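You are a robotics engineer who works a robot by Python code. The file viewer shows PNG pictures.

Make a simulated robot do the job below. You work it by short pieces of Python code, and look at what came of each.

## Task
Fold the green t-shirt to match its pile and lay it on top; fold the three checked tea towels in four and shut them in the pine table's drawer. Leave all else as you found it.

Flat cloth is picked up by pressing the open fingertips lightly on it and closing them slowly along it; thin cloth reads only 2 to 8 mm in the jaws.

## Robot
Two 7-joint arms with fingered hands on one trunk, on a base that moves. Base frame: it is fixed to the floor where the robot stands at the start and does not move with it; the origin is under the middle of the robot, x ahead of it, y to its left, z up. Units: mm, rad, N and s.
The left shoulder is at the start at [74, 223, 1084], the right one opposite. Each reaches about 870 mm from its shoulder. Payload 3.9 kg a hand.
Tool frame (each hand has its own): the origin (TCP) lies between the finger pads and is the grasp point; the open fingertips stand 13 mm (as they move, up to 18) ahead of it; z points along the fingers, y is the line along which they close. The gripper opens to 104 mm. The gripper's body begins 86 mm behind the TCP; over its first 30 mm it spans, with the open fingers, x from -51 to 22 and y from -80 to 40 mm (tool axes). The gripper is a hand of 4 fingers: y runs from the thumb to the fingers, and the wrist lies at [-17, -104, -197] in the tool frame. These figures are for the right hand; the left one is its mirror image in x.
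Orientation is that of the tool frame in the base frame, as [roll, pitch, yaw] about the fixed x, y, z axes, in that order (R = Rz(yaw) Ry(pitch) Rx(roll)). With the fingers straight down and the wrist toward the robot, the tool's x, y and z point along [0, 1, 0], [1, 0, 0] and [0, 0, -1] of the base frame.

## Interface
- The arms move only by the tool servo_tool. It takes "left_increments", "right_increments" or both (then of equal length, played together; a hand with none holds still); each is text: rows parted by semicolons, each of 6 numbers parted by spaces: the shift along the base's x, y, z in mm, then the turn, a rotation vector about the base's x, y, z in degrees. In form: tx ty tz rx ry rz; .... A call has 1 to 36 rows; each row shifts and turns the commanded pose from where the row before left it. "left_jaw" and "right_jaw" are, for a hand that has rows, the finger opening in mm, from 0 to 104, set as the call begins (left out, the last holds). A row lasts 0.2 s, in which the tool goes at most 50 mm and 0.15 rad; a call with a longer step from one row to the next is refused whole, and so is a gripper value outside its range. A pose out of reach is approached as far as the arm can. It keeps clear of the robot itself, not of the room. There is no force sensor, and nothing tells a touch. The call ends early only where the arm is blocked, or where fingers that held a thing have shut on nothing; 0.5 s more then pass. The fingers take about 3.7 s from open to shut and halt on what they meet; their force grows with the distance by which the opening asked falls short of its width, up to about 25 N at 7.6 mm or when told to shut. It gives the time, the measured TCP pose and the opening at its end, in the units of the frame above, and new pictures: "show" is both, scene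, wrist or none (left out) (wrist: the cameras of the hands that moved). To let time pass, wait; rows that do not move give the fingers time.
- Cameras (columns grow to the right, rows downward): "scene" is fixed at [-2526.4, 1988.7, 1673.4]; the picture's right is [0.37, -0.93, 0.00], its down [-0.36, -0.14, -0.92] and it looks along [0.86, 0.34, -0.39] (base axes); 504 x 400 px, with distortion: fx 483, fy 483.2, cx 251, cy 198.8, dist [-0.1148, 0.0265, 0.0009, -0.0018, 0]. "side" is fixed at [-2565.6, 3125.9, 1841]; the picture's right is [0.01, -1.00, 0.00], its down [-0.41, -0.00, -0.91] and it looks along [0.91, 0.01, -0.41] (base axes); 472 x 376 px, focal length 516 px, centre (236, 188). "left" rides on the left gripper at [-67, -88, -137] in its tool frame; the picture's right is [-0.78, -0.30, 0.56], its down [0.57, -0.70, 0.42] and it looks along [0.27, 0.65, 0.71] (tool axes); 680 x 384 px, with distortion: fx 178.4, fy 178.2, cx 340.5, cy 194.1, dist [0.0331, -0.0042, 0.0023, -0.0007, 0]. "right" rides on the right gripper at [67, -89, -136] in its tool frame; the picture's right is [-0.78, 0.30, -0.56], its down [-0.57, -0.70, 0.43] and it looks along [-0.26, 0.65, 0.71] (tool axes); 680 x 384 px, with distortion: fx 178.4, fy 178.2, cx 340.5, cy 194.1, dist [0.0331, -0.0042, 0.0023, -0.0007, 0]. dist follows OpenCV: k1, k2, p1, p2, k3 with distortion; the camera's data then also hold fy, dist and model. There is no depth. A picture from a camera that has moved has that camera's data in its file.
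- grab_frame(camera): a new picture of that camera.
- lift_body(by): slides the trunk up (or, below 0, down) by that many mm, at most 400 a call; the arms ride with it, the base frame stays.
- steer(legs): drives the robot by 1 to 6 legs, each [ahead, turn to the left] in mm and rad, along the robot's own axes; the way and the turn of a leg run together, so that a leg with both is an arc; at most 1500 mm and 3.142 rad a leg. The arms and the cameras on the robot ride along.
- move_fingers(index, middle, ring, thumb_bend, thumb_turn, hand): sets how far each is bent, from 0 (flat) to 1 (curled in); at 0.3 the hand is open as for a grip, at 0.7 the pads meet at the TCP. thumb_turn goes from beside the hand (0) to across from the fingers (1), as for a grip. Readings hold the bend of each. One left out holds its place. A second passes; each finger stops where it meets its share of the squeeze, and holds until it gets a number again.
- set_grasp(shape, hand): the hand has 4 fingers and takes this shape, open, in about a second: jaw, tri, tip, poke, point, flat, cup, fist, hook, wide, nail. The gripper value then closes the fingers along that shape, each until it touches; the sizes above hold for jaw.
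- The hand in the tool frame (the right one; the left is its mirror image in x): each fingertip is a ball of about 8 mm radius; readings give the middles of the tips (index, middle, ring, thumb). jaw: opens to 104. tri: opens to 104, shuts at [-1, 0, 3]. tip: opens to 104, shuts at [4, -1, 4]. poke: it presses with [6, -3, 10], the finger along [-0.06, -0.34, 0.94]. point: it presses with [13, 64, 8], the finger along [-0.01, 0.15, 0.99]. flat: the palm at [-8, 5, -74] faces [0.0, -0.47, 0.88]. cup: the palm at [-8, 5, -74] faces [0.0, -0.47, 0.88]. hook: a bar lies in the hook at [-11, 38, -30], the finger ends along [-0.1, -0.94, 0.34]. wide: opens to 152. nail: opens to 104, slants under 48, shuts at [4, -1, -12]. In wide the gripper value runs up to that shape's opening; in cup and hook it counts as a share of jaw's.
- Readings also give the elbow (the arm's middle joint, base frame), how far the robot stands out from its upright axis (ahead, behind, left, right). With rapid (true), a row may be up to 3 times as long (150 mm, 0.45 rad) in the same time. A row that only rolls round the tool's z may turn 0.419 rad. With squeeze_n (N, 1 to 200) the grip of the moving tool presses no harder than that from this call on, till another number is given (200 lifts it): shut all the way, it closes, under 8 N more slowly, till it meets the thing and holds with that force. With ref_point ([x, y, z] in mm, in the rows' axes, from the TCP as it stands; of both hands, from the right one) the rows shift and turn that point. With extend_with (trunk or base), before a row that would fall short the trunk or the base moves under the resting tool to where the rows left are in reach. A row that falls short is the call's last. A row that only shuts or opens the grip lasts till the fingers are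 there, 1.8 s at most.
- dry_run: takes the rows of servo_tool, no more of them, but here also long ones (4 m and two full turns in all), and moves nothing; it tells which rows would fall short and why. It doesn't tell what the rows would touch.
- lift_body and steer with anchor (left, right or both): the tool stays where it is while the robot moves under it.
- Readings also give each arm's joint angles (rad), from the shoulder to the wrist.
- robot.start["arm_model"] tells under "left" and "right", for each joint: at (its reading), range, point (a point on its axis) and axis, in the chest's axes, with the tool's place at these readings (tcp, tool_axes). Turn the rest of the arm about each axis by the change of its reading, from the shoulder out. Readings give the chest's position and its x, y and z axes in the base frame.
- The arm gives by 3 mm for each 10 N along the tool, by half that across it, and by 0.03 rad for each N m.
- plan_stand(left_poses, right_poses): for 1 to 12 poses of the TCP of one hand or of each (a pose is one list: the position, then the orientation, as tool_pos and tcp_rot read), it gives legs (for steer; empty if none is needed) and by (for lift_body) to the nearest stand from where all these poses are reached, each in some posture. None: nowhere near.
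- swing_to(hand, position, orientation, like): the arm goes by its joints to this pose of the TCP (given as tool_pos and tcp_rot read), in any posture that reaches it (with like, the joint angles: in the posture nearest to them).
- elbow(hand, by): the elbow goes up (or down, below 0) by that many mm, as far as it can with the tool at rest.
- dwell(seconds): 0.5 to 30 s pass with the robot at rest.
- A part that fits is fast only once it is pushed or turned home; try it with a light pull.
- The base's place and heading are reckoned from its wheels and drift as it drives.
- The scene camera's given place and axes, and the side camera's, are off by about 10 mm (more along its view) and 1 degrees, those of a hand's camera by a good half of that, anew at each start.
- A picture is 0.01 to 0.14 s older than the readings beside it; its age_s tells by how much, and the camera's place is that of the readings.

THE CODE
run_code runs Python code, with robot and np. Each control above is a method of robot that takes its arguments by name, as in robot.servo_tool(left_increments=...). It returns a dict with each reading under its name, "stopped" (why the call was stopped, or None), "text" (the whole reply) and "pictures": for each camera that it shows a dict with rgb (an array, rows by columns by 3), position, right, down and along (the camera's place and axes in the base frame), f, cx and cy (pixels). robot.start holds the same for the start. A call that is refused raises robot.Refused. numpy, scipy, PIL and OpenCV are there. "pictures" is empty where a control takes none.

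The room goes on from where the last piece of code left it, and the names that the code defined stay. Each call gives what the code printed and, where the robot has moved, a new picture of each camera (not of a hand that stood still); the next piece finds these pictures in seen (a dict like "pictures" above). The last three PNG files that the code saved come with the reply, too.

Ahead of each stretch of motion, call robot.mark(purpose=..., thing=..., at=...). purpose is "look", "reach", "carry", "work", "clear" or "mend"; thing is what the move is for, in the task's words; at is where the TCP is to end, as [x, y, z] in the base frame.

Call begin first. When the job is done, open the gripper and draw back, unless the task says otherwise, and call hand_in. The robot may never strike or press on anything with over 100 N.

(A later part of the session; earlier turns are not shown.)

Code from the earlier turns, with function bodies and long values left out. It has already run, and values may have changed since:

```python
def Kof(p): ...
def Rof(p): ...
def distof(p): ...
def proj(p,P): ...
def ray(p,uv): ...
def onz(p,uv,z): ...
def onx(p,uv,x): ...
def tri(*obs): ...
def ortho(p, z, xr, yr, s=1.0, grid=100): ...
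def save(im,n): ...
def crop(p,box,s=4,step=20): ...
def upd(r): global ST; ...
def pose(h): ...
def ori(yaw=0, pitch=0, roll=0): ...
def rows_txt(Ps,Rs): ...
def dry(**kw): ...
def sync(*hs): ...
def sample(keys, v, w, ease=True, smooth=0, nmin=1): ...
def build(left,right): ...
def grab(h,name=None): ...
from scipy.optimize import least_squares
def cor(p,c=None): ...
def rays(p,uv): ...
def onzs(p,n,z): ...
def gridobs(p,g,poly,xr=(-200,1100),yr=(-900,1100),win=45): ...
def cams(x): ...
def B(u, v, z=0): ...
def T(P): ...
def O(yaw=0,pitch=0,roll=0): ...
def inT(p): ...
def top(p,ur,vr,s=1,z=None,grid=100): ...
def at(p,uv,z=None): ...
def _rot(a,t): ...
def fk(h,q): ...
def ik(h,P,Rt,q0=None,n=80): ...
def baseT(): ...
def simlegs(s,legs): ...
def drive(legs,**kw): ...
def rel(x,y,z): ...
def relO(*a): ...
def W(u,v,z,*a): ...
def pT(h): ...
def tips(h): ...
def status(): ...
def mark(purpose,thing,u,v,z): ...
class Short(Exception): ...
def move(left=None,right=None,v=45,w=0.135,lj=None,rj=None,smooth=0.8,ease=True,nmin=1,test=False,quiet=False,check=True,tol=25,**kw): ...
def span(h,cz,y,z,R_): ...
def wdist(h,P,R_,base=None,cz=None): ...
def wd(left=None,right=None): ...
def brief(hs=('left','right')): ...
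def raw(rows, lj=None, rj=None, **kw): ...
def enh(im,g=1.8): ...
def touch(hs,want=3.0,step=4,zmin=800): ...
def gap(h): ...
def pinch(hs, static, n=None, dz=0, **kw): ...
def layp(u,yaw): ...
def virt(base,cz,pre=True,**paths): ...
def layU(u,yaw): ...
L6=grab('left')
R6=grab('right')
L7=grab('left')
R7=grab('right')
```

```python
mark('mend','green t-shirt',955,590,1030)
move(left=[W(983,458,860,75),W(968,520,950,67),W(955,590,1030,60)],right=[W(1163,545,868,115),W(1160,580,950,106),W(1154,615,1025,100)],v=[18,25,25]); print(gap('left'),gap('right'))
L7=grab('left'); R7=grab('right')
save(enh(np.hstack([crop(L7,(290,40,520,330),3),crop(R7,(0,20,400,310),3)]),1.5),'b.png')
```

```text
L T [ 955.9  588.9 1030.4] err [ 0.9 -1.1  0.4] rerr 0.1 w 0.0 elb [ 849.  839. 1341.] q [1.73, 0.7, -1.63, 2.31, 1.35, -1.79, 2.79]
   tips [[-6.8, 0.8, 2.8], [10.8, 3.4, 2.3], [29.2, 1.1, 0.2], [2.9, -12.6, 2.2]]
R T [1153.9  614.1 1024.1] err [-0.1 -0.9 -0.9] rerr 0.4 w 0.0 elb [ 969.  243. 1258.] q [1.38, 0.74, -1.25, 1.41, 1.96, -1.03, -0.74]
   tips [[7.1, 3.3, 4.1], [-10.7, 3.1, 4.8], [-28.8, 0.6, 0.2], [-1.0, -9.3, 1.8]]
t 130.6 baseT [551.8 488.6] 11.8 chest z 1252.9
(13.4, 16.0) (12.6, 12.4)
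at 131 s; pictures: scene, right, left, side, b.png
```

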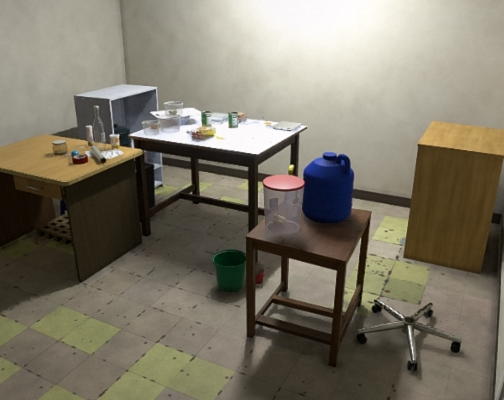

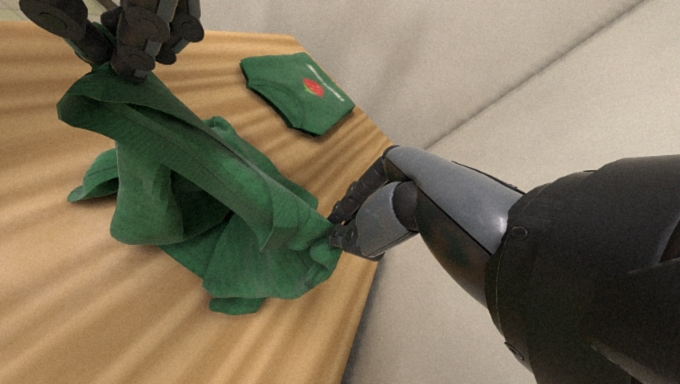

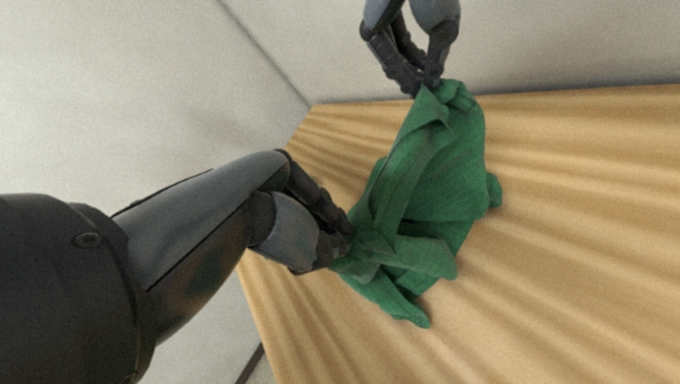

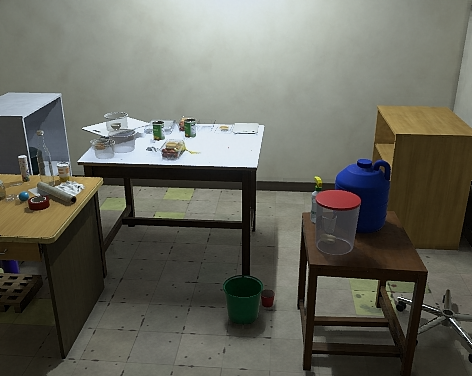

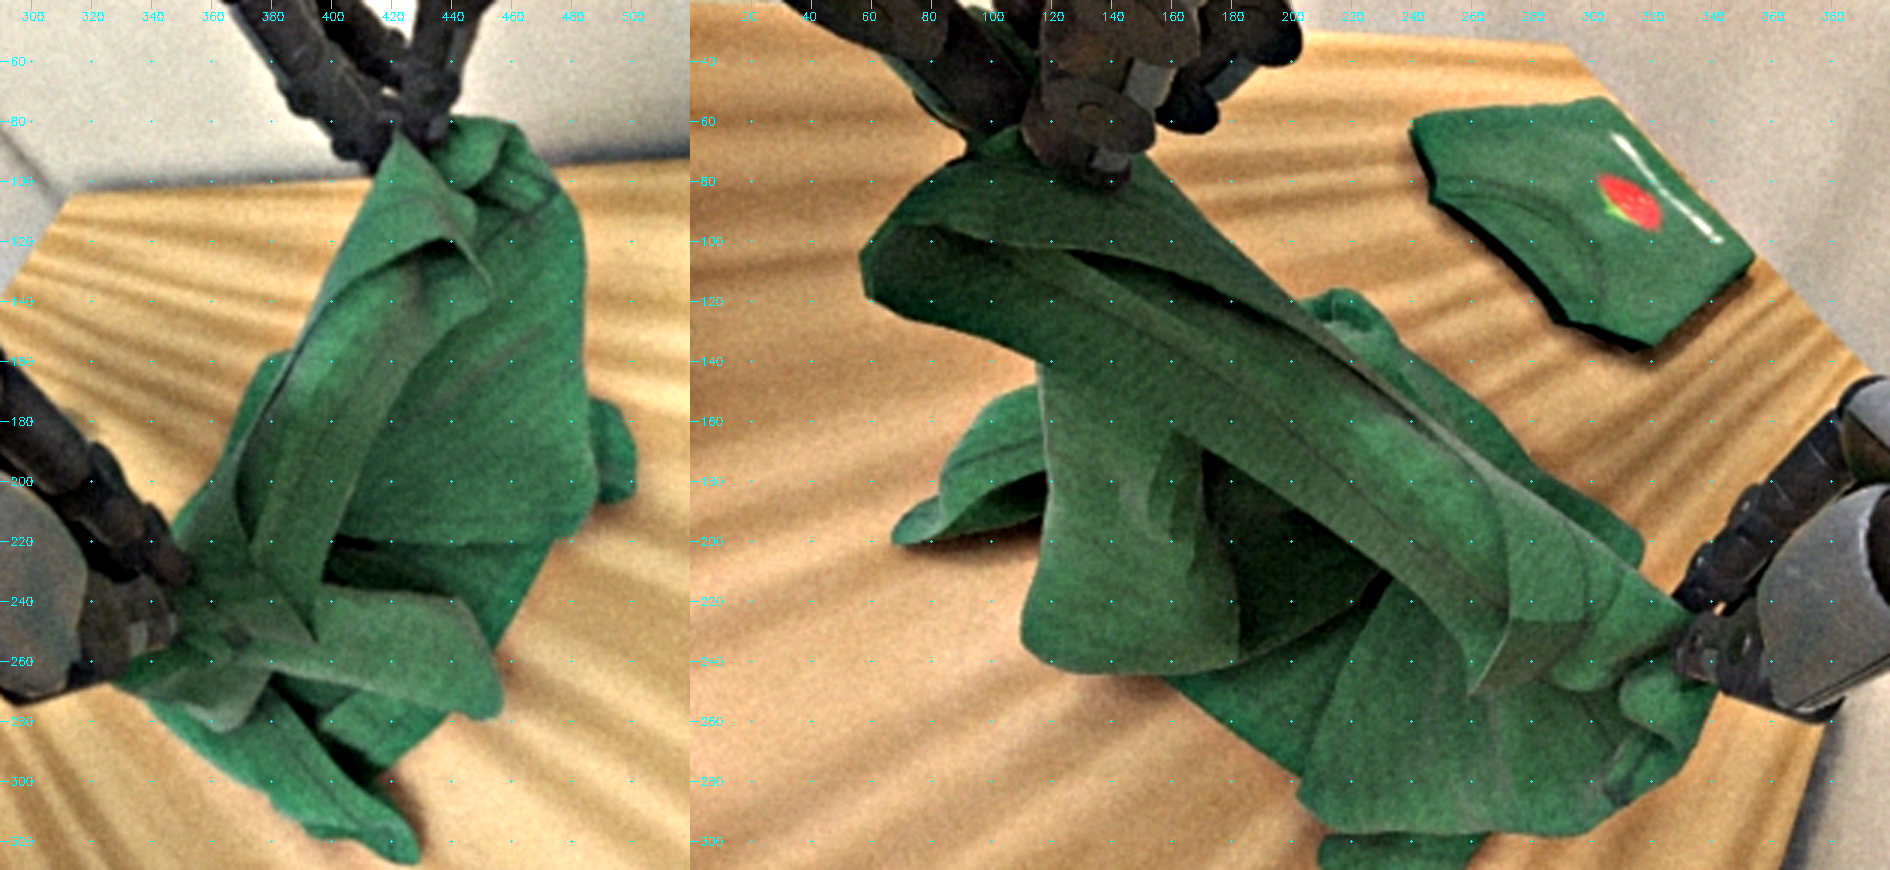

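```python
mark('mend','green t-shirt',975,600,1340)
move(left=[W(962,605,1150,55),W(975,600,1340,50)],right=[W(1163,618,1145,95),W(1177,610,1335,92)],v=25); print(gap('left'),gap('right'))
L7=grab('left'); R7=grab('right')
save(enh(np.hstack([crop(L7,(290,40,520,330),3),crop(R7,(0,20,400,310),3)]),1.5),'b.png')
```

```text
L T [ 976.5  598.9 1340.3] err [ 1.5 -1.1  0.3] rerr 0.3 w 0.0 elb [ 719.  835. 1517.] q [2.46, 0.97, -1.54, 2.01, 1.94, -1.8, 2.08]
   tips [[-6.8, 0.8, 2.8], [11.1, 4.7, 2.8], [29.2, 1.1, 0.2], [2.9, -12.6, 2.2]]
R T [1176.8  609.2 1334.2] err [-0.2 -0.8 -0.8] rerr 0.3 w 0.0 elb [ 950.  297. 1392.] q [1.86, 0.68, -1.05, 0.97, 2.08, -1.5, -0.56]
   tips [[7.1, 3.3, 4.1], [-10.7, 3.1, 4.8], [-28.8, 0.6, 0.2], [-1.0, -9.3, 1.8]]
t 134.1 baseT [551.8 488.6] 11.8 chest z 1254.2
(13.4, 17.3) (12.6, 12.4)
at 134 s; pictures: scene, right, left, side, b.png
```

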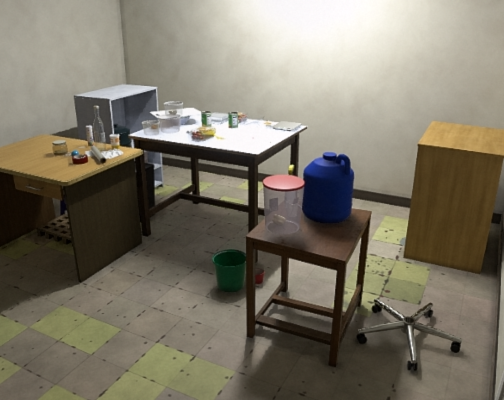

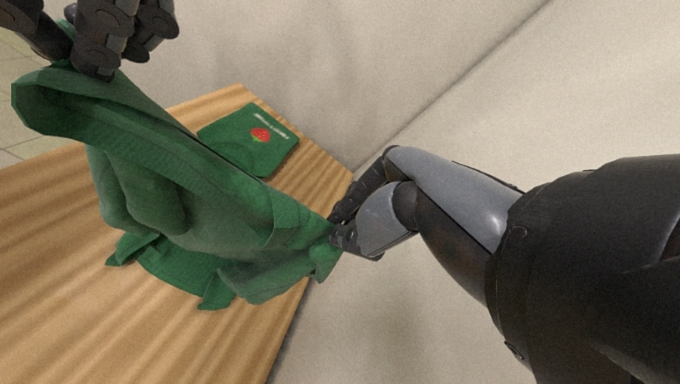

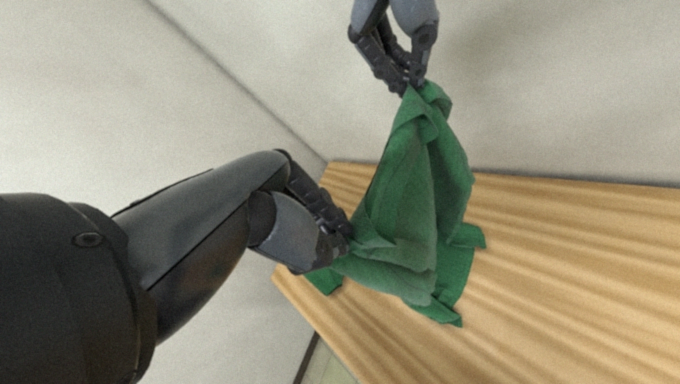

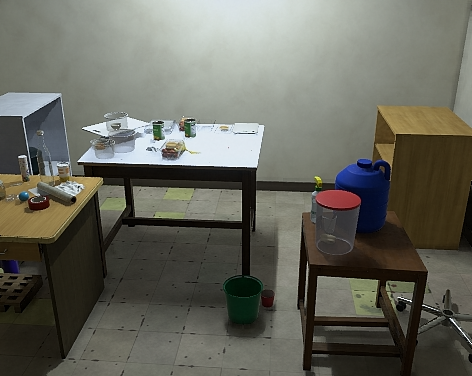

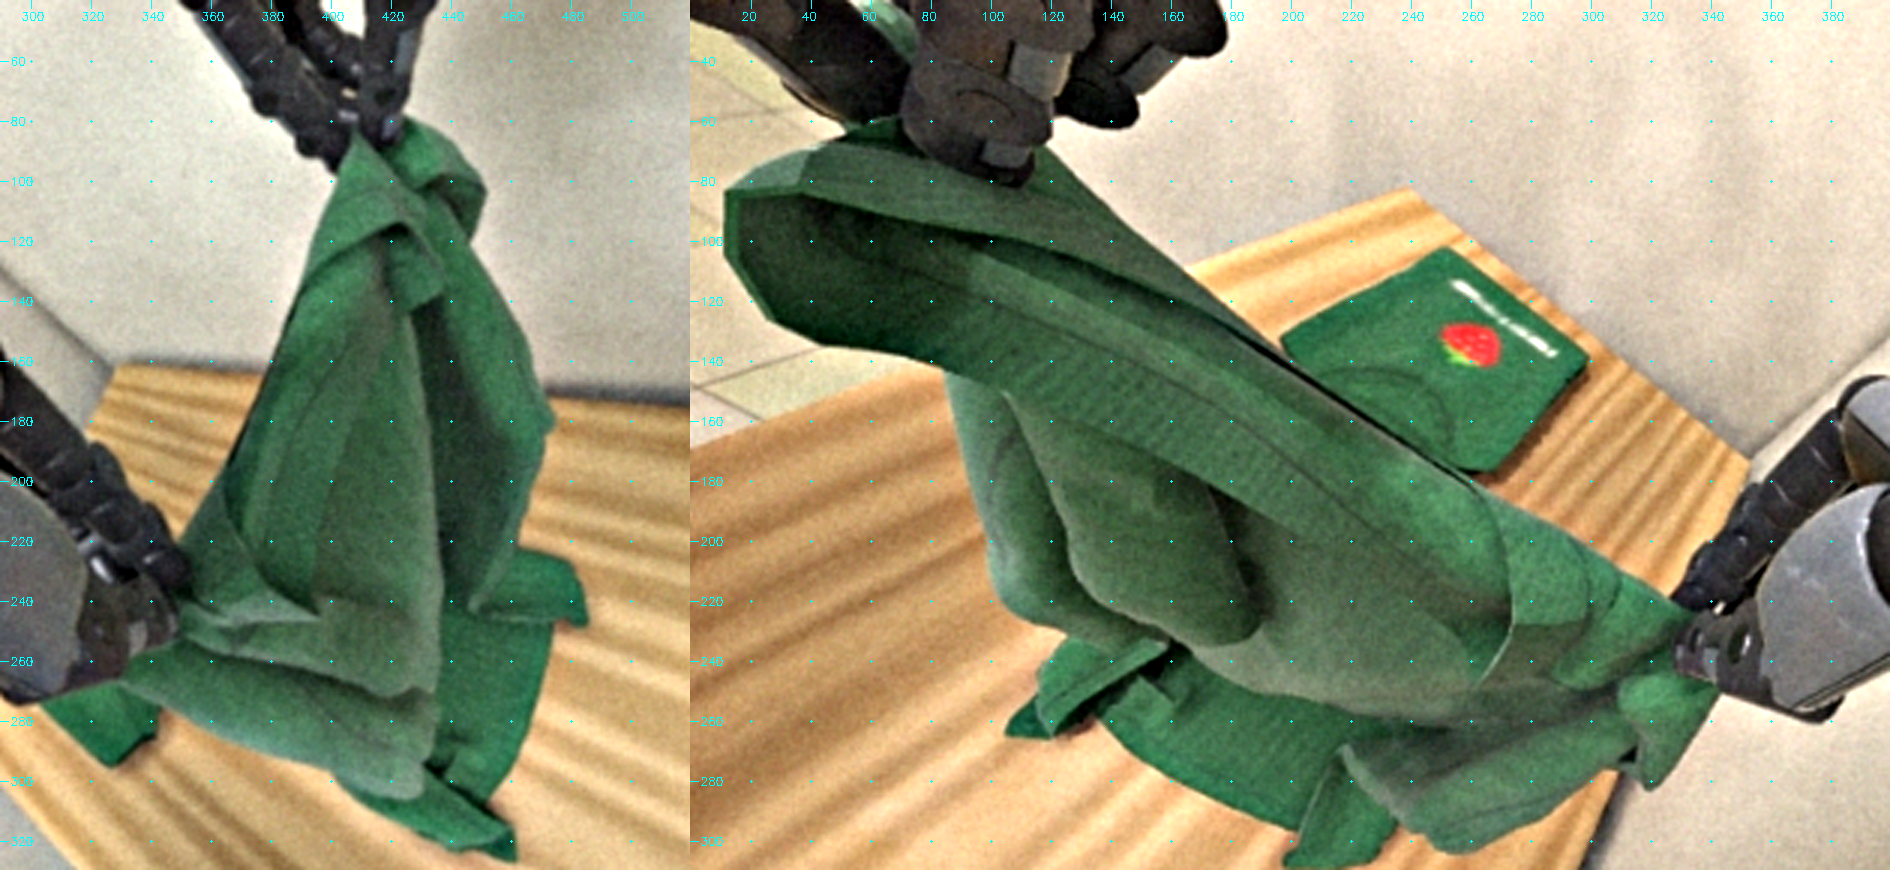

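```python
mark('carry','green t-shirt',975,600,1490)
upd(robot.lift_body(by=150)); sync(); status(); print(gap('left'),gap('right'))
L7=grab('left'); R7=grab('right')
save(enh(np.hstack([crop(L7,(290,40,520,330),3),crop(R7,(0,20,400,310),3)]),1.5),'b.png')
```

```text
L T [ 976.4  598.5 1488.9] err [0. 0. 0.] rerr 0.0 w 0.0 elb [ 718.  834. 1666.] q [2.46, 0.97, -1.54, 2.01, 1.95, -1.8, 2.08]
   tips [[-6.8, 0.8, 2.8], [11.1, 4.7, 2.8], [29.2, 1.1, 0.2], [3.5, -10.9, 2.6]]
R T [1176.9  608.3 1482.9] err [0. 0. 0.] rerr 0.0 w 0.0 elb [ 949.  296. 1543.] q [1.86, 0.69, -1.07, 0.97, 2.09, -1.5, -0.56]
   tips [[7.1, 3.3, 4.1], [-10.7, 3.1, 4.8], [-28.8, 0.6, 0.2], [-1.0, -9.3, 1.8]]
t 136.6 baseT [551.8 488.6] 11.8 chest z 1403.0
(11.7, 15.6) (12.6, 12.4)
at 137 s; pictures: scene, right, left, side, b.png
```

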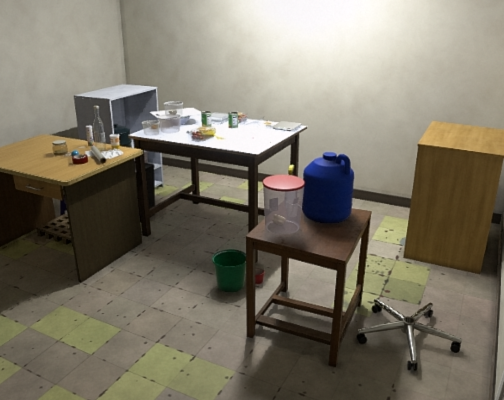

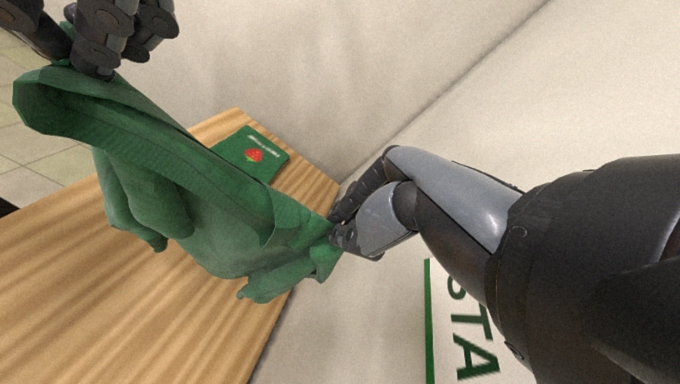

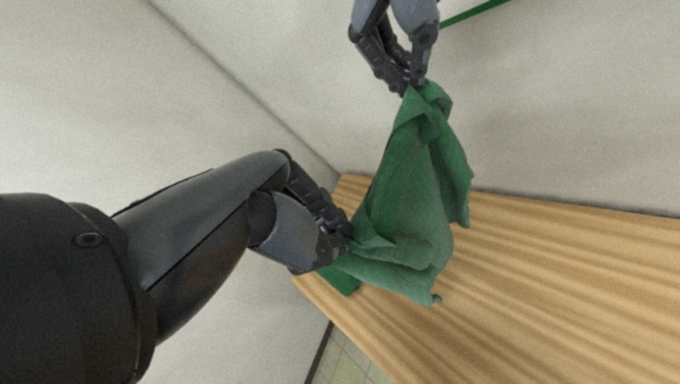

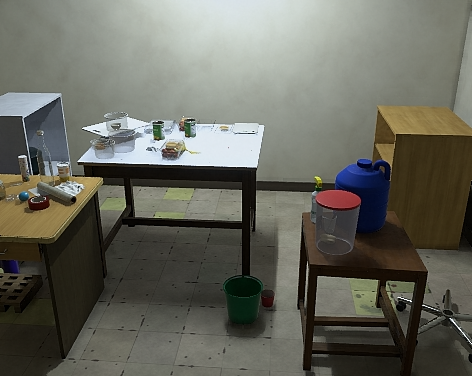

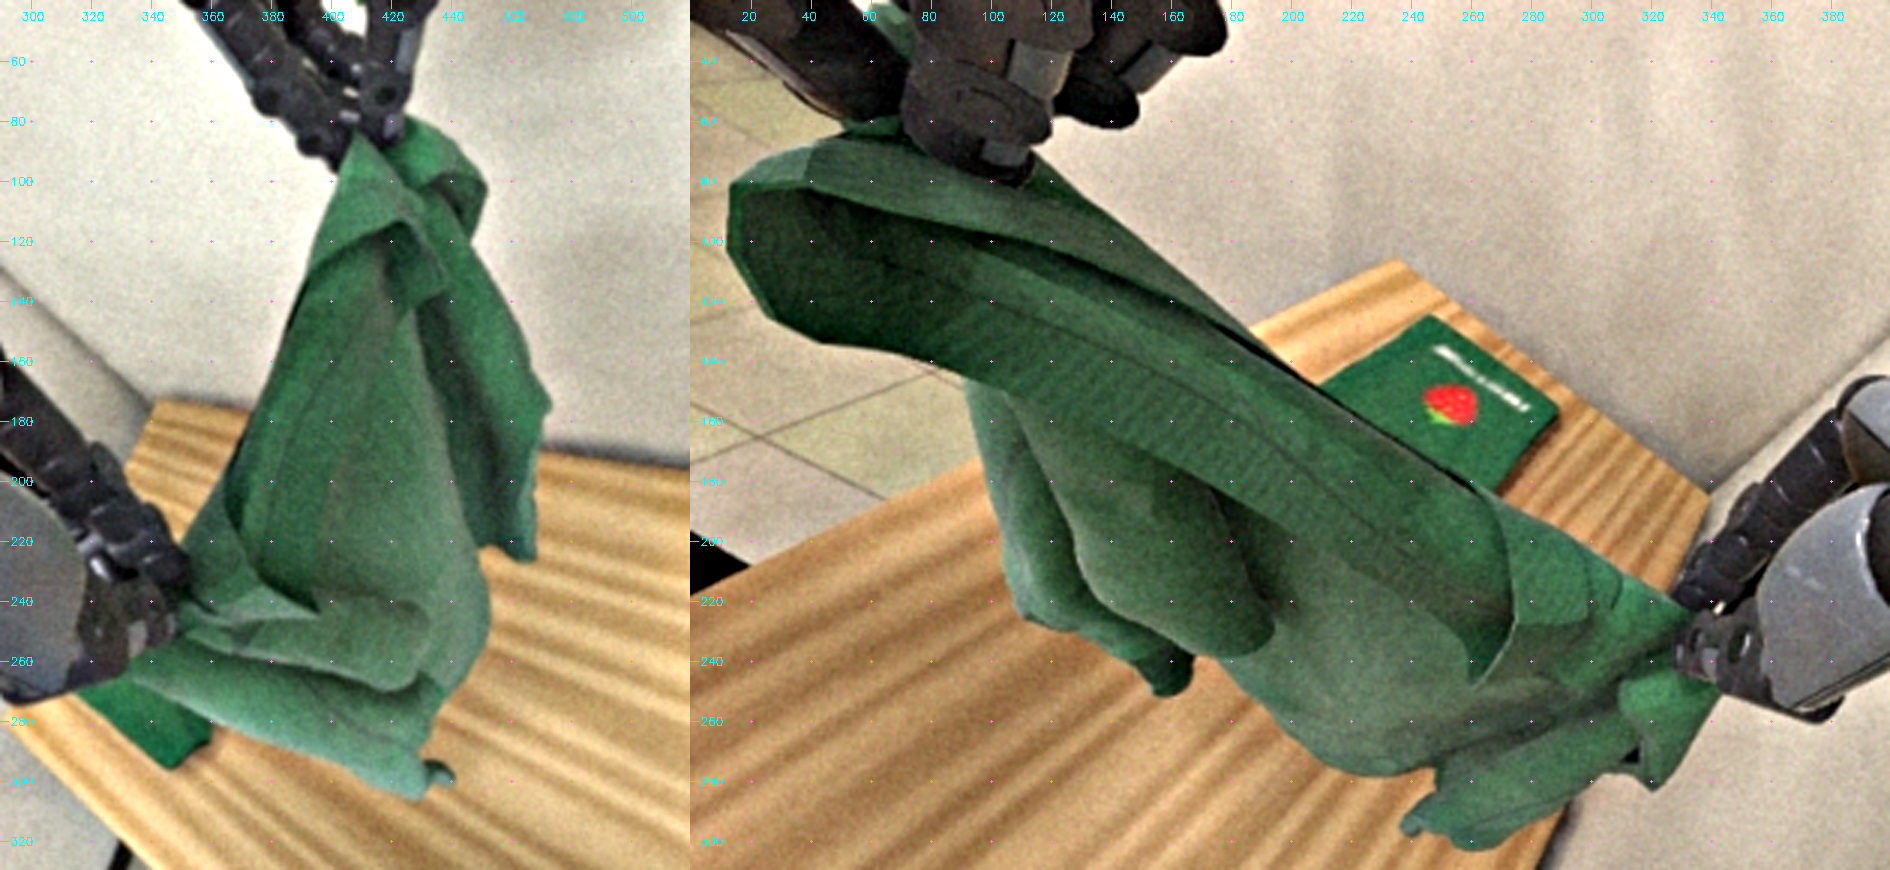

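```python
s0=baseT()
so=least_squares(lambda z:(simlegs(s0,[(-z[0],0),(0,np.radians(54)-s0[2]),(z[1],0)])[:2]-[455,700]),[300,300]); d1,d2=so.x; print(d1,d2)
mark('carry','green t-shirt',700,1060,1490)
drive([(-d1,0),(0,np.radians(54)-s0[2]),(d2,0)]); status(); print(gap('left'),gap('right'))
L7=grab('left'); R7=grab('right')
```

```text
301.3618463697442 337.29675337265564
steer None baseT [456.2 694.7] 53.98988055941066 out [700.0, 240.0, 360.0, 340.0]
L T [ 705.1 1069.2 1488.4] err [0. 0. 0.] rerr 0.0 w 0.0 elb [ 354. 1068. 1666.] q [2.46, 0.97, -1.54, 2.01, 1.95, -1.8, 2.08]
   tips [[-7.3, -0.1, 3.0], [10.9, 6.0, 2.9], [28.3, -0.7, 1.0], [2.5, -10.3, 2.6]]
R T [ 847.6 1210.1 1481.9] err [0. 0. 0.] rerr 0.0 w 0.0 elb [ 883.  822. 1543.] q [1.86, 0.68, -1.06, 0.96, 2.09, -1.5, -0.56]
   tips [[7.1, 3.3, 4.1], [-10.7, 3.1, 4.8], [-28.8, 0.6, 0.2], [-1.0, -9.3, 1.8]]
t 142.4 baseT [456.2 694.7] 54.0 chest z 1403.1
(10.2, 16.3) (12.6, 12.4)
at 142 s; pictures: scene, right, left, side
```

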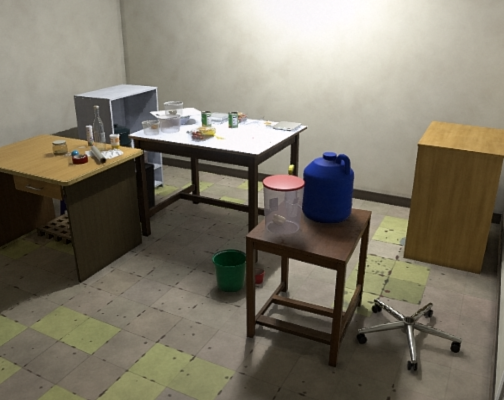

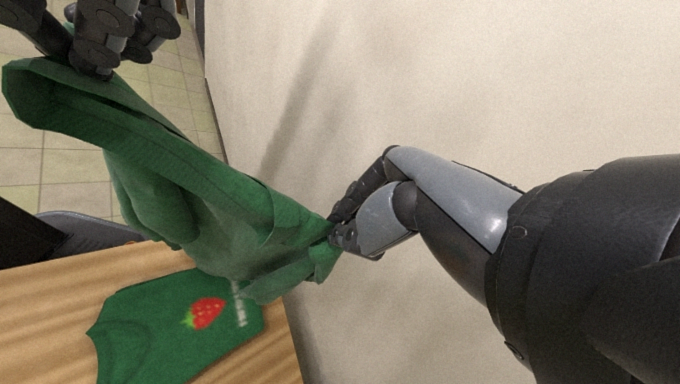

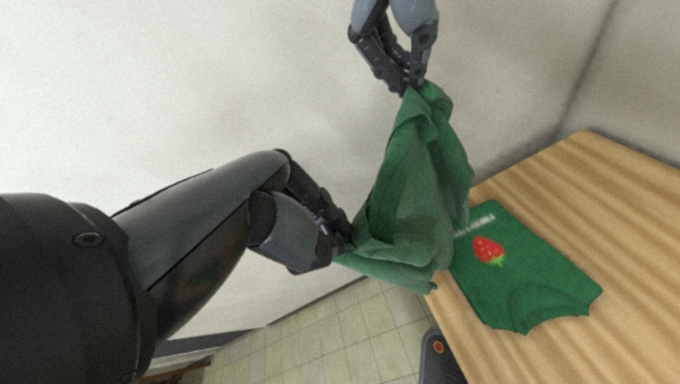

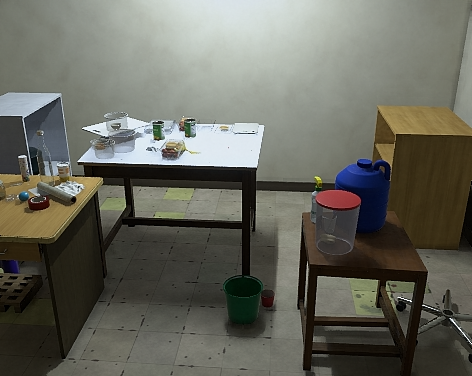

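```python
save(enh(np.hstack([top(L7,(580,1100),(800,1400),1.2,z=830,grid=50),top(R7,(580,1100),(800,1400),1.2,z=830,grid=50)]),1.3),'a.png')
save(enh(np.hstack([crop(L7,(400,150,620,350),4),crop(R7,(70,184,320,384),4)]),1.5),'b.png')
print('straw',tri((inT(L7),(488,250)),(inT(R7),(206,313))))
```

```text
straw (array([ 894.2, 1115.6,  749.8]), array([0.1, 0.1]))
at 142 s; pictures: a.png, b.png
```

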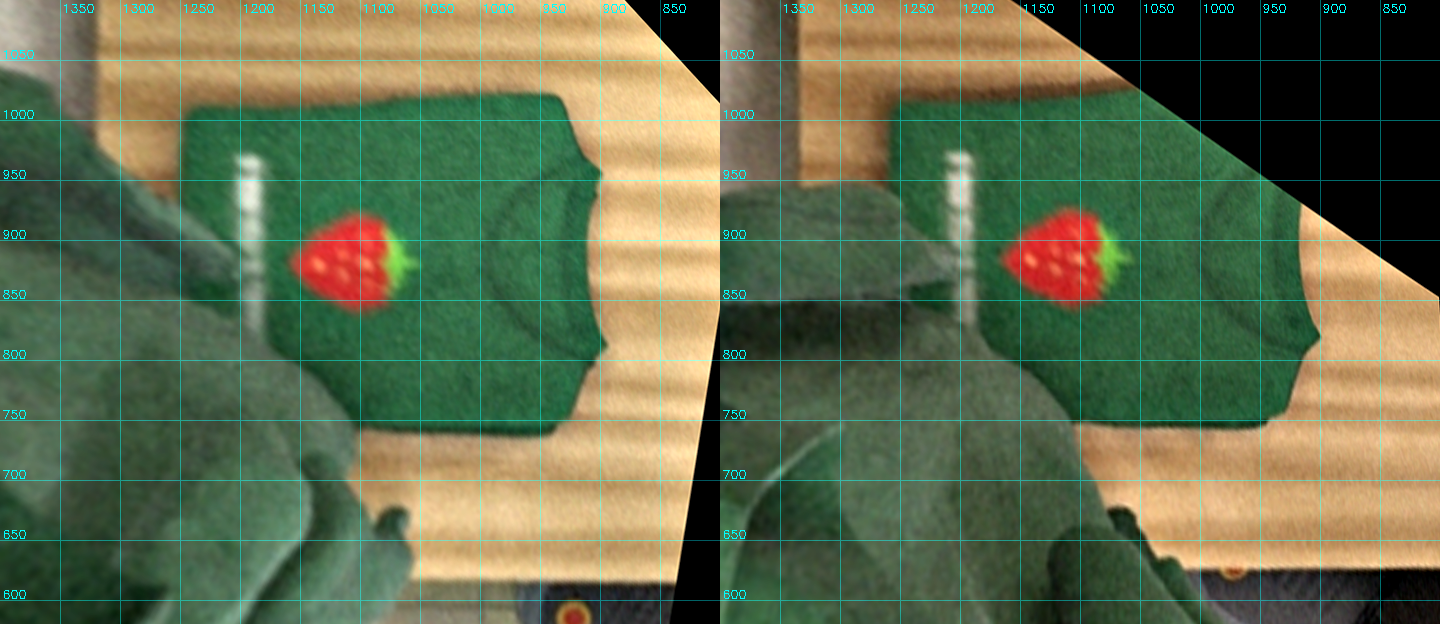

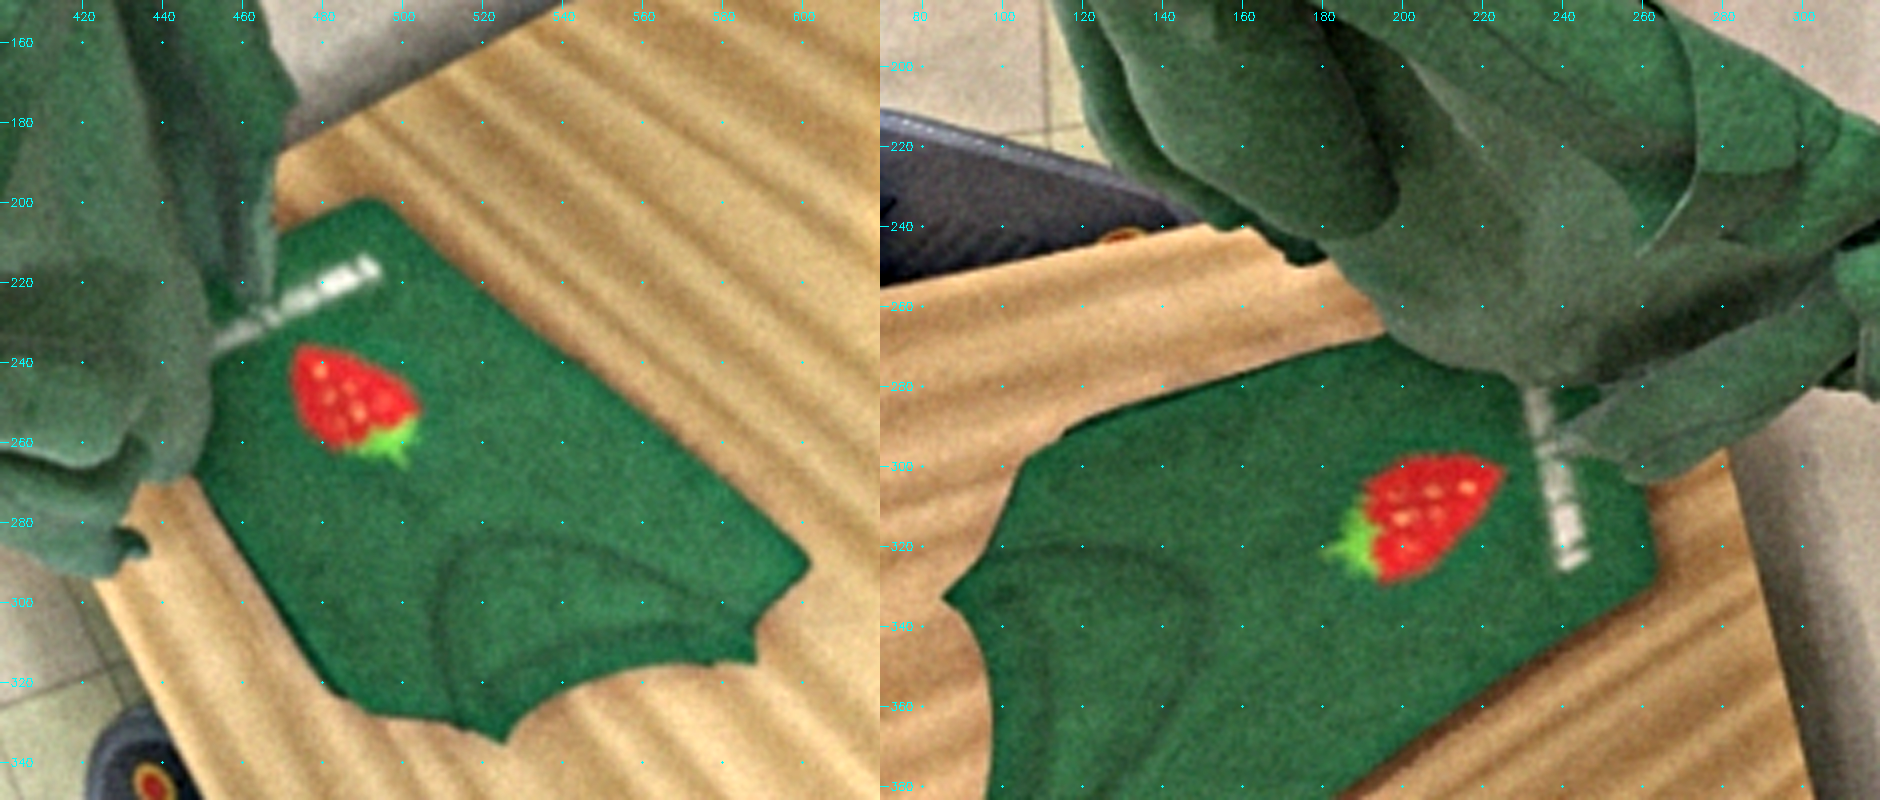

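```python
l=[W(770,950,1490,65),W(790,895,1478,56)]; r_=[W(965,1010,1472,112),W(997,895,1457,96)]
l2=[W(790,935,1438,56),W(790,1100,1290,56),W(790,1252,1130,56)]; r2=[W(997,935,1415,96),W(997,1100,1267,96),W(997,1252,1107,96)]
l3=[W(790,1125,1000,56),W(790,972,868,56)]; r3=[W(997,1135,988,96),W(997,995,868,96)]
ok=move(left=l+l2+l3,right=r_+r2+r3,v=25,test=True)
if ok:
    mark('carry','green t-shirt',790,1252,1130)
    move(left=l,right=r_,v=22,w=.08,quiet=True); print(gap('left'),gap('right'))
    L6=grab('left'); R6=grab('right')
    save(enh(np.hstack([crop(L6,(290,40,520,330),3),crop(R6,(0,20,400,310),3)]),1.5),'b.png')
    move(left=l2,right=r2,v=25); print(gap('left'),gap('right'))
    L7=grab('left'); R7=grab('right')
    save(enh(np.hstack([top(L7,(650,1150),(800,1400),1.3,z=838,grid=50),top(R7,(650,1150),(800,1400),1.3,z=838,grid=50)]),1.4),'a.png')
```

```text
51 rows: every row is in reach
(10.2, 16.3) (13.2, 11.8)
L T [ 786.  1248.2 1132.3] err [-4.  -3.8  2.3] rerr 0.4 w 0.0 elb [ 403. 1171. 1494.] q [1.74, 0.84, -2.01, 1.82, 0.91, -0.86, 1.76]
   tips [[-7.3, -0.1, 3.0], [10.9, 6.0, 2.9], [28.3, -0.7, 1.0], [2.5, -10.3, 2.6]]
R T [ 994.  1247.7 1110. ] err [-3.  -4.3  3. ] rerr 0.3 w 0.0 elb [ 915.  816. 1378.] q [1.33, 0.62, -1.35, 0.96, 1.67, -0.74, -0.21]
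   tips [[7.1, 3.3, 4.1], [-11.5, 1.9, 3.5], [-28.8, 0.6, 0.2], [-1.6, -9.9, 3.2]]
t 156.9 baseT [457.8 696.8] 54.0 chest z 1403.7
(10.2, 16.3) (13.2, 11.8)
at 157 s; pictures: scene, right, left, side, b.png, a.png
```

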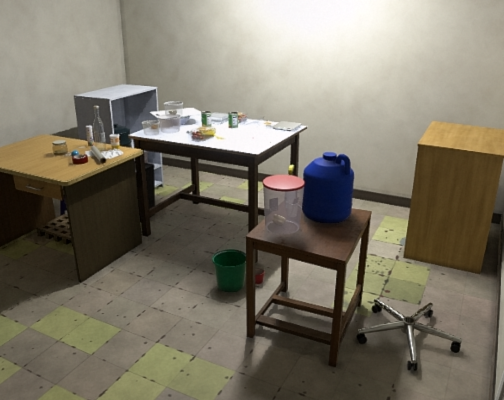

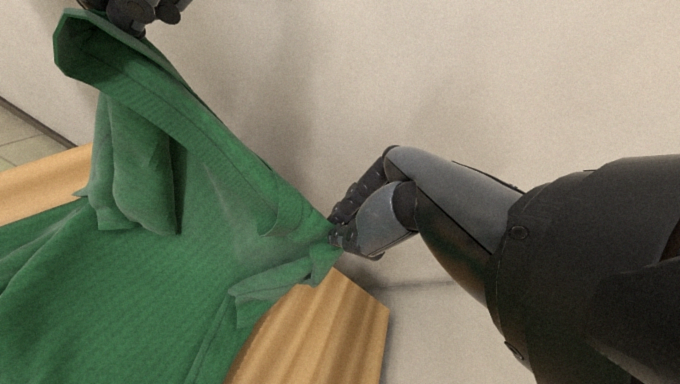

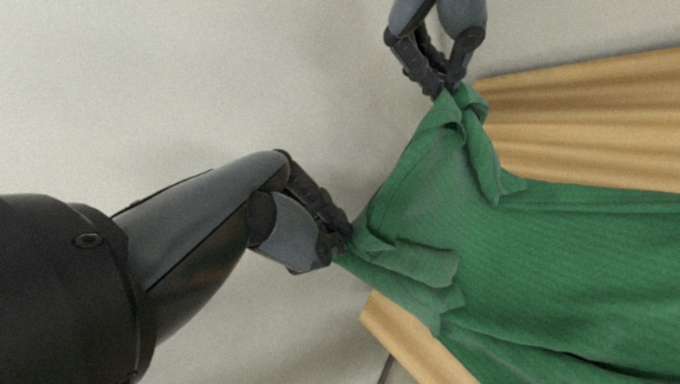

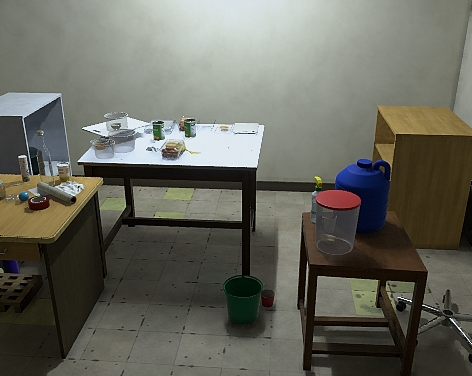

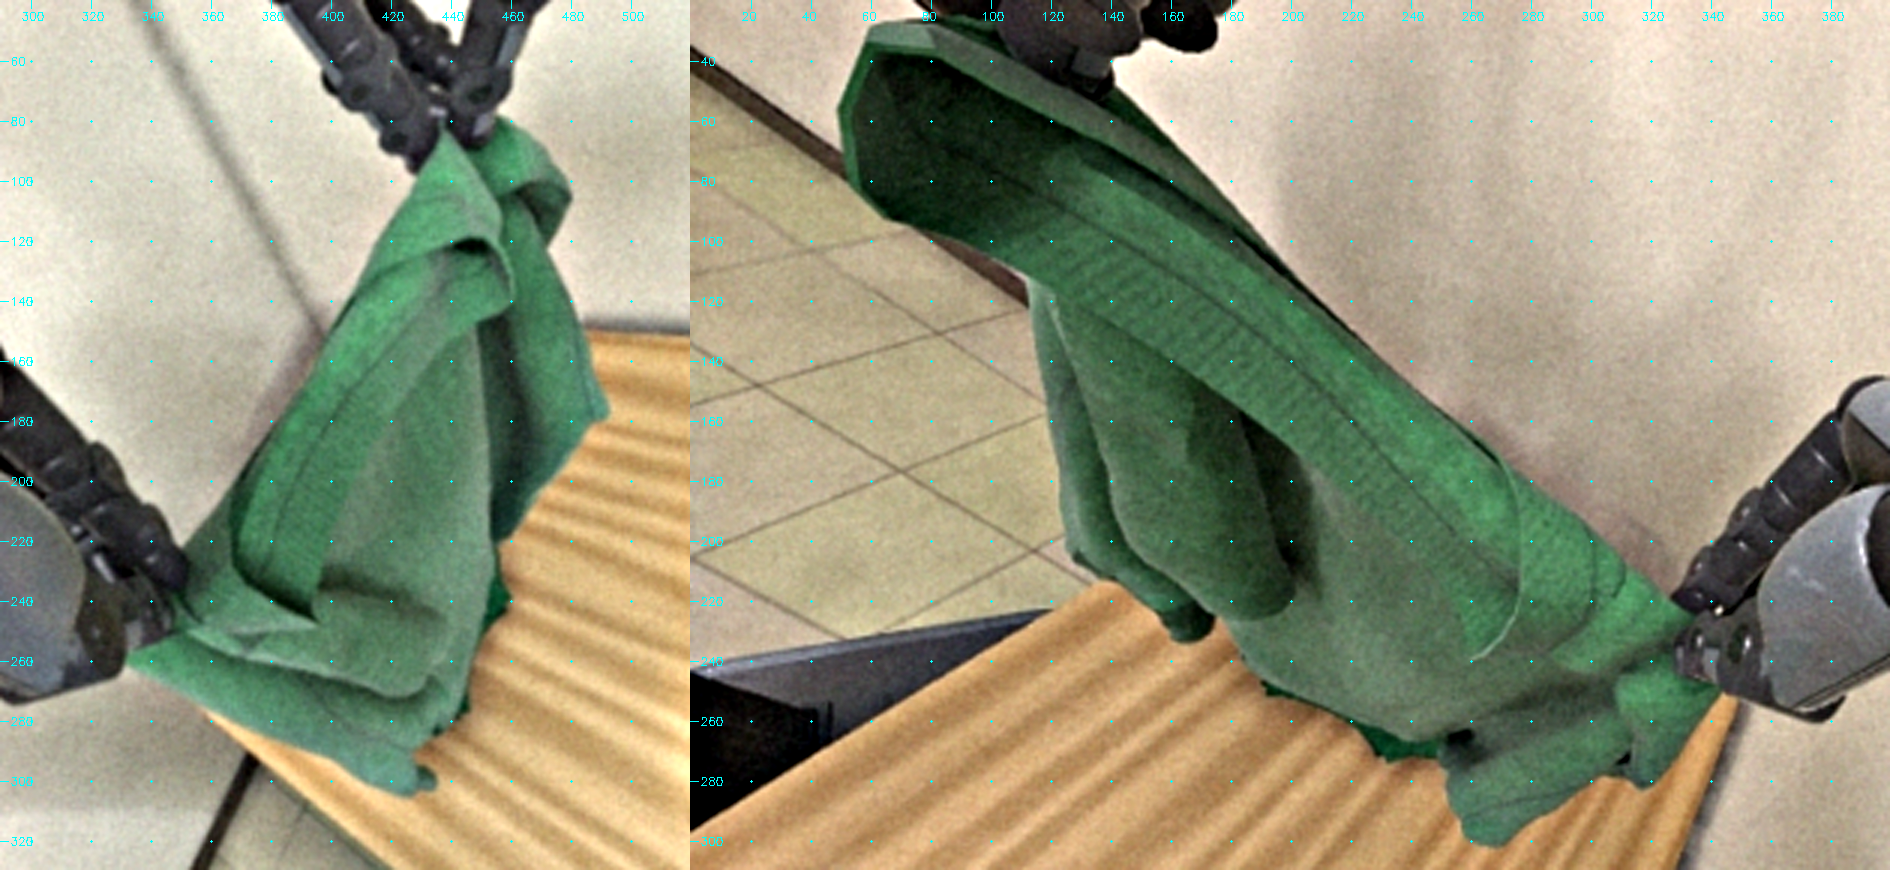

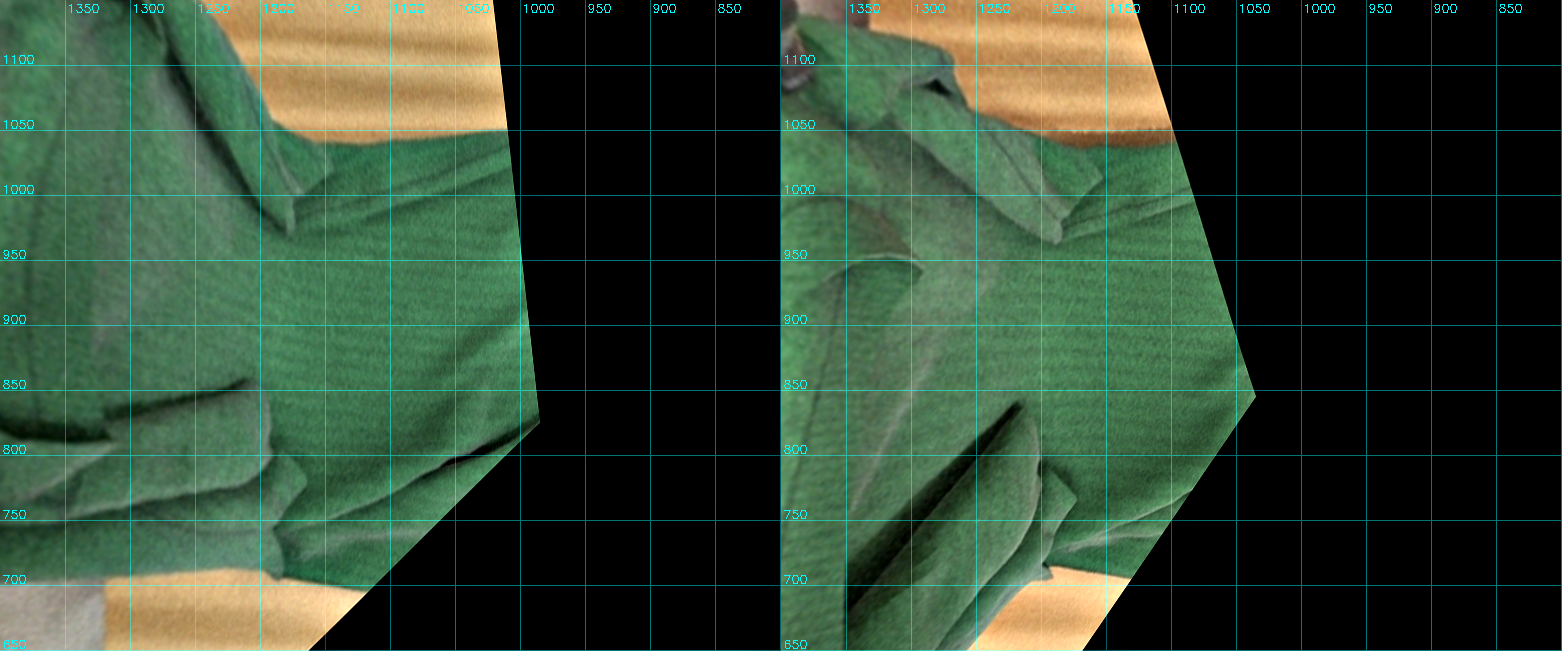

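```python
def layT(v0,y0,ul=890,ur=1097):
    lp=[W(933,413,1478,14),W(ul,v0,1450,y0),W(ul,v0+50,1385,y0),W(ul,v0+200,1245,y0+20),W(ul,v0+400,1050,25),W(ul,v0+580,865,50)]
    rp=[W(1087,274,1457,54),W(ur,v0,1427,75),W(ur,v0+50,1362,75),W(ur,v0+200,1222,80),W(ur,v0+400,1030,88),W(ur,v0+560,860,92)]
    return dict(left=lp,right=rp)
for st,cz in(((552,489,12),1403),((552,489,12),1300),((530,450,12),1300),((530,450,6),1300),((500,460,10),1300)):
    for y0 in(-40,-10): print(st,cz,y0,virt(st,cz,**layT(190,y0)))
```

```text
(552, 489, 12) 1403 -40 left hand would fall short: row 4 (row 4: the arm would meet the robot's body; short by 33.0 mm and 0.14 rad; another posture of the arm reaches the l | right hand would fall short: row 8 (row 8: the arm is stretched; short by 28.0 mm and 0.017 rad; the last pose is in reach with the trunk moved by -50
(552, 489, 12) 1403 -10 left hand would fall short: row 4, 5, 6, 7, 8 (row 4: the arm would meet the robot's body; short by 69.0 mm and 0.122 rad; another posture of the arm  | right hand would fall short: row 8 (row 8: the arm is stretched; short by 28.0 mm and 0.0 rad; the last pose is in reach with the trunk moved by -50.0
(552, 489, 12) 1300 -40 left hand would fall short: row 4, 7, 8 (row 4: the arm would meet the robot's body; short by 33.0 mm and 0.14 rad; another posture of the arm reaches
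(552, 489, 12) 1300 -10 left hand would fall short: row 4, 5, 7, 8 (row 4: the arm would meet the robot's body; short by 66.0 mm and 0.122 rad; another posture of the arm rea
(530, 450, 12) 1300 -40 left hand would fall short: row 7, 8 (row 7: joint 4, 6 at its end (1 is at the shoulder); short by 182.0 mm and 0.506 rad; another posture of the arm | right hand would fall short: row 8 (row 8: the arm would meet the other arm; short by 30.0 mm and 0.017 rad; the last pose is in reach with the trunk 
(530, 450, 12) 1300 -10 left hand would fall short: row 4, 7, 8 (row 4: the arm would meet the robot's body; short by 23.0 mm and 0.035 rad; another posture of the arm reache | right hand would fall short: row 8 (row 8: the arm would meet the other arm; short by 26.0 mm and 0.0 rad; the last pose is in reach with the trunk mo
(530, 450, 6) 1300 -40 left hand would fall short: row 7, 8 (row 7: joint 4, 6 at its end (1 is at the shoulder); short by 231.0 mm and 0.646 rad; another posture of the arm | right hand would fall short: row 8 (row 8: the arm would meet the other arm; short by 75.0 mm and 0.035 rad; the last pose is in reach with the trunk 
(530, 450, 6) 1300 -10 left hand would fall short: row 7, 8 (row 7: joint 1, 4 at its end (1 is at the shoulder); short by 201.0 mm and 0.192 rad; another posture of the arm | right hand would fall short: row 8 (row 8: the arm would meet the other arm; short by 66.0 mm and 0.017 rad; the last pose is in reach with the trunk 
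(500, 460, 10) 1300 -40 left hand would fall short: row 4, 7 (row 4: the arm would meet the robot's body; short by 10.0 mm and 0.035 rad; another posture of the arm reaches t | right hand would fall short: row 8 (row 8: the arm is stretched; short by 49.0 mm and 0.017 rad; the last pose is in reach with the trunk moved by -30
(500, 460, 10) 1300 -10 left hand would fall short: row 4, 7, 8 (row 4: the arm would meet the robot's body; short by 44.0 mm and 0.087 rad; another posture of the arm reache | right hand would fall short: row 8 (row 8: the arm would meet the other arm; short by 56.0 mm and 0.017 rad; the last pose is in reach with the trunk
at 157 s; pictures: scene, side
```

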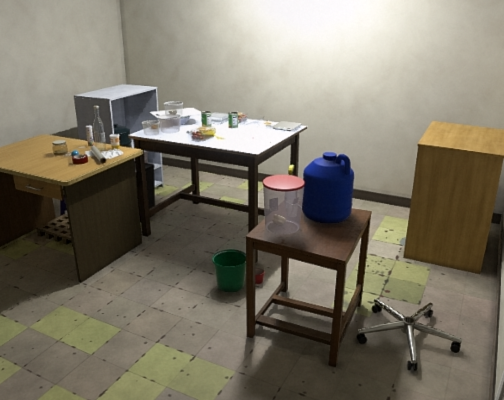

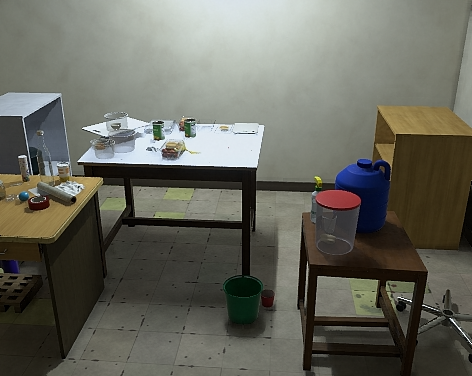

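```python
def partA(y0,ul=905,ur=1112,v0=185):
    return dict(left=[W(933,413,1478,14),W(ul,v0,1450,y0),W(ul,v0+50,1385,y0),W(ul,v0+280,1165,y0+25)],right=[W(1087,274,1457,54),W(ur,v0,1427,70),W(ur,v0+50,1362,72),W(ur,v0+280,1142,80)])
def partB(y0,ul=905,ur=1112,v0=185):
    return dict(left=[W(ul,v0+280,1165,y0+25),W(ul,v0+430,1015,y0+45),W(ul,v0+575,865,45)],right=[W(ur,v0+280,1142,80),W(ur,v0+430,1000,86),W(ur,v0+590,862,92)])
for bu,bv in((540,489),(520,460)):
  for cz in(1300,):
    for h0 in(-6,2):
        for y0 in(-25,0): print(bu,bv,'A',h0,y0,virt((bu,bv,h0),cz,**partA(y0))[:200])
    for h1 in(15,22,30): print(bu,bv,'B',h1,virt((bu,bv,h1),cz,**partB(-10))[:260])
```

```text
540 489 A -6 -25 left hand would fall short: row 6 (row 6: joint 4, 6 at its end (1 is at the shoulder); short by 69.0 mm and 0.105 rad; another posture of the arm rea
540 489 A -6 0 left hand would fall short: row 4, 6 (row 4: the arm would meet the robot's body; short by 16.0 mm and 0.017 rad; another posture of the arm reaches t
540 489 A 2 -25 left hand would fall short: row 4, 6 (row 4: the arm would meet the robot's body; short by 19.0 mm and 0.052 rad; another posture of the arm reaches t
540 489 A 2 0 left hand would fall short: row 4, 5 (row 4: the arm would meet the robot's body; short by 54.0 mm and 0.052 rad; another posture of the arm reaches t
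540 489 B 15 every row is in reach
540 489 B 22 every row is in reach
540 489 B 30 every row is in reach
520 460 A -6 -25 left hand would fall short: row 6 (row 6: joint 4 at its end (1 is at the shoulder); short by 100.0 mm and 0.14 rad; another posture of the arm reache
520 460 A -6 0 left hand would fall short: row 6 (row 6: joint 1, 4 at its end (1 is at the shoulder); short by 29.0 mm and 0.035 rad; another posture of the arm rea
520 460 A 2 -25 left hand would fall short: row 6 (row 6: joint 4, 6 at its end (1 is at the shoulder); short by 31.0 mm and 0.035 rad; another posture of the arm rea
520 460 A 2 0 left hand would fall short: row 4 (row 4: the arm would meet the robot's body; short by 23.0 mm and 0.017 rad; another posture of the arm reaches the 
520 460 B 15 right hand would fall short: row 5 (row 5: the arm is stretched; short by 35.0 mm and 0.017 rad; the last pose is in reach with the trunk moved by -30
520 460 B 22 every row is in reach
520 460 B 30 every row is in reach
at 157 s; pictures: scene, side
```

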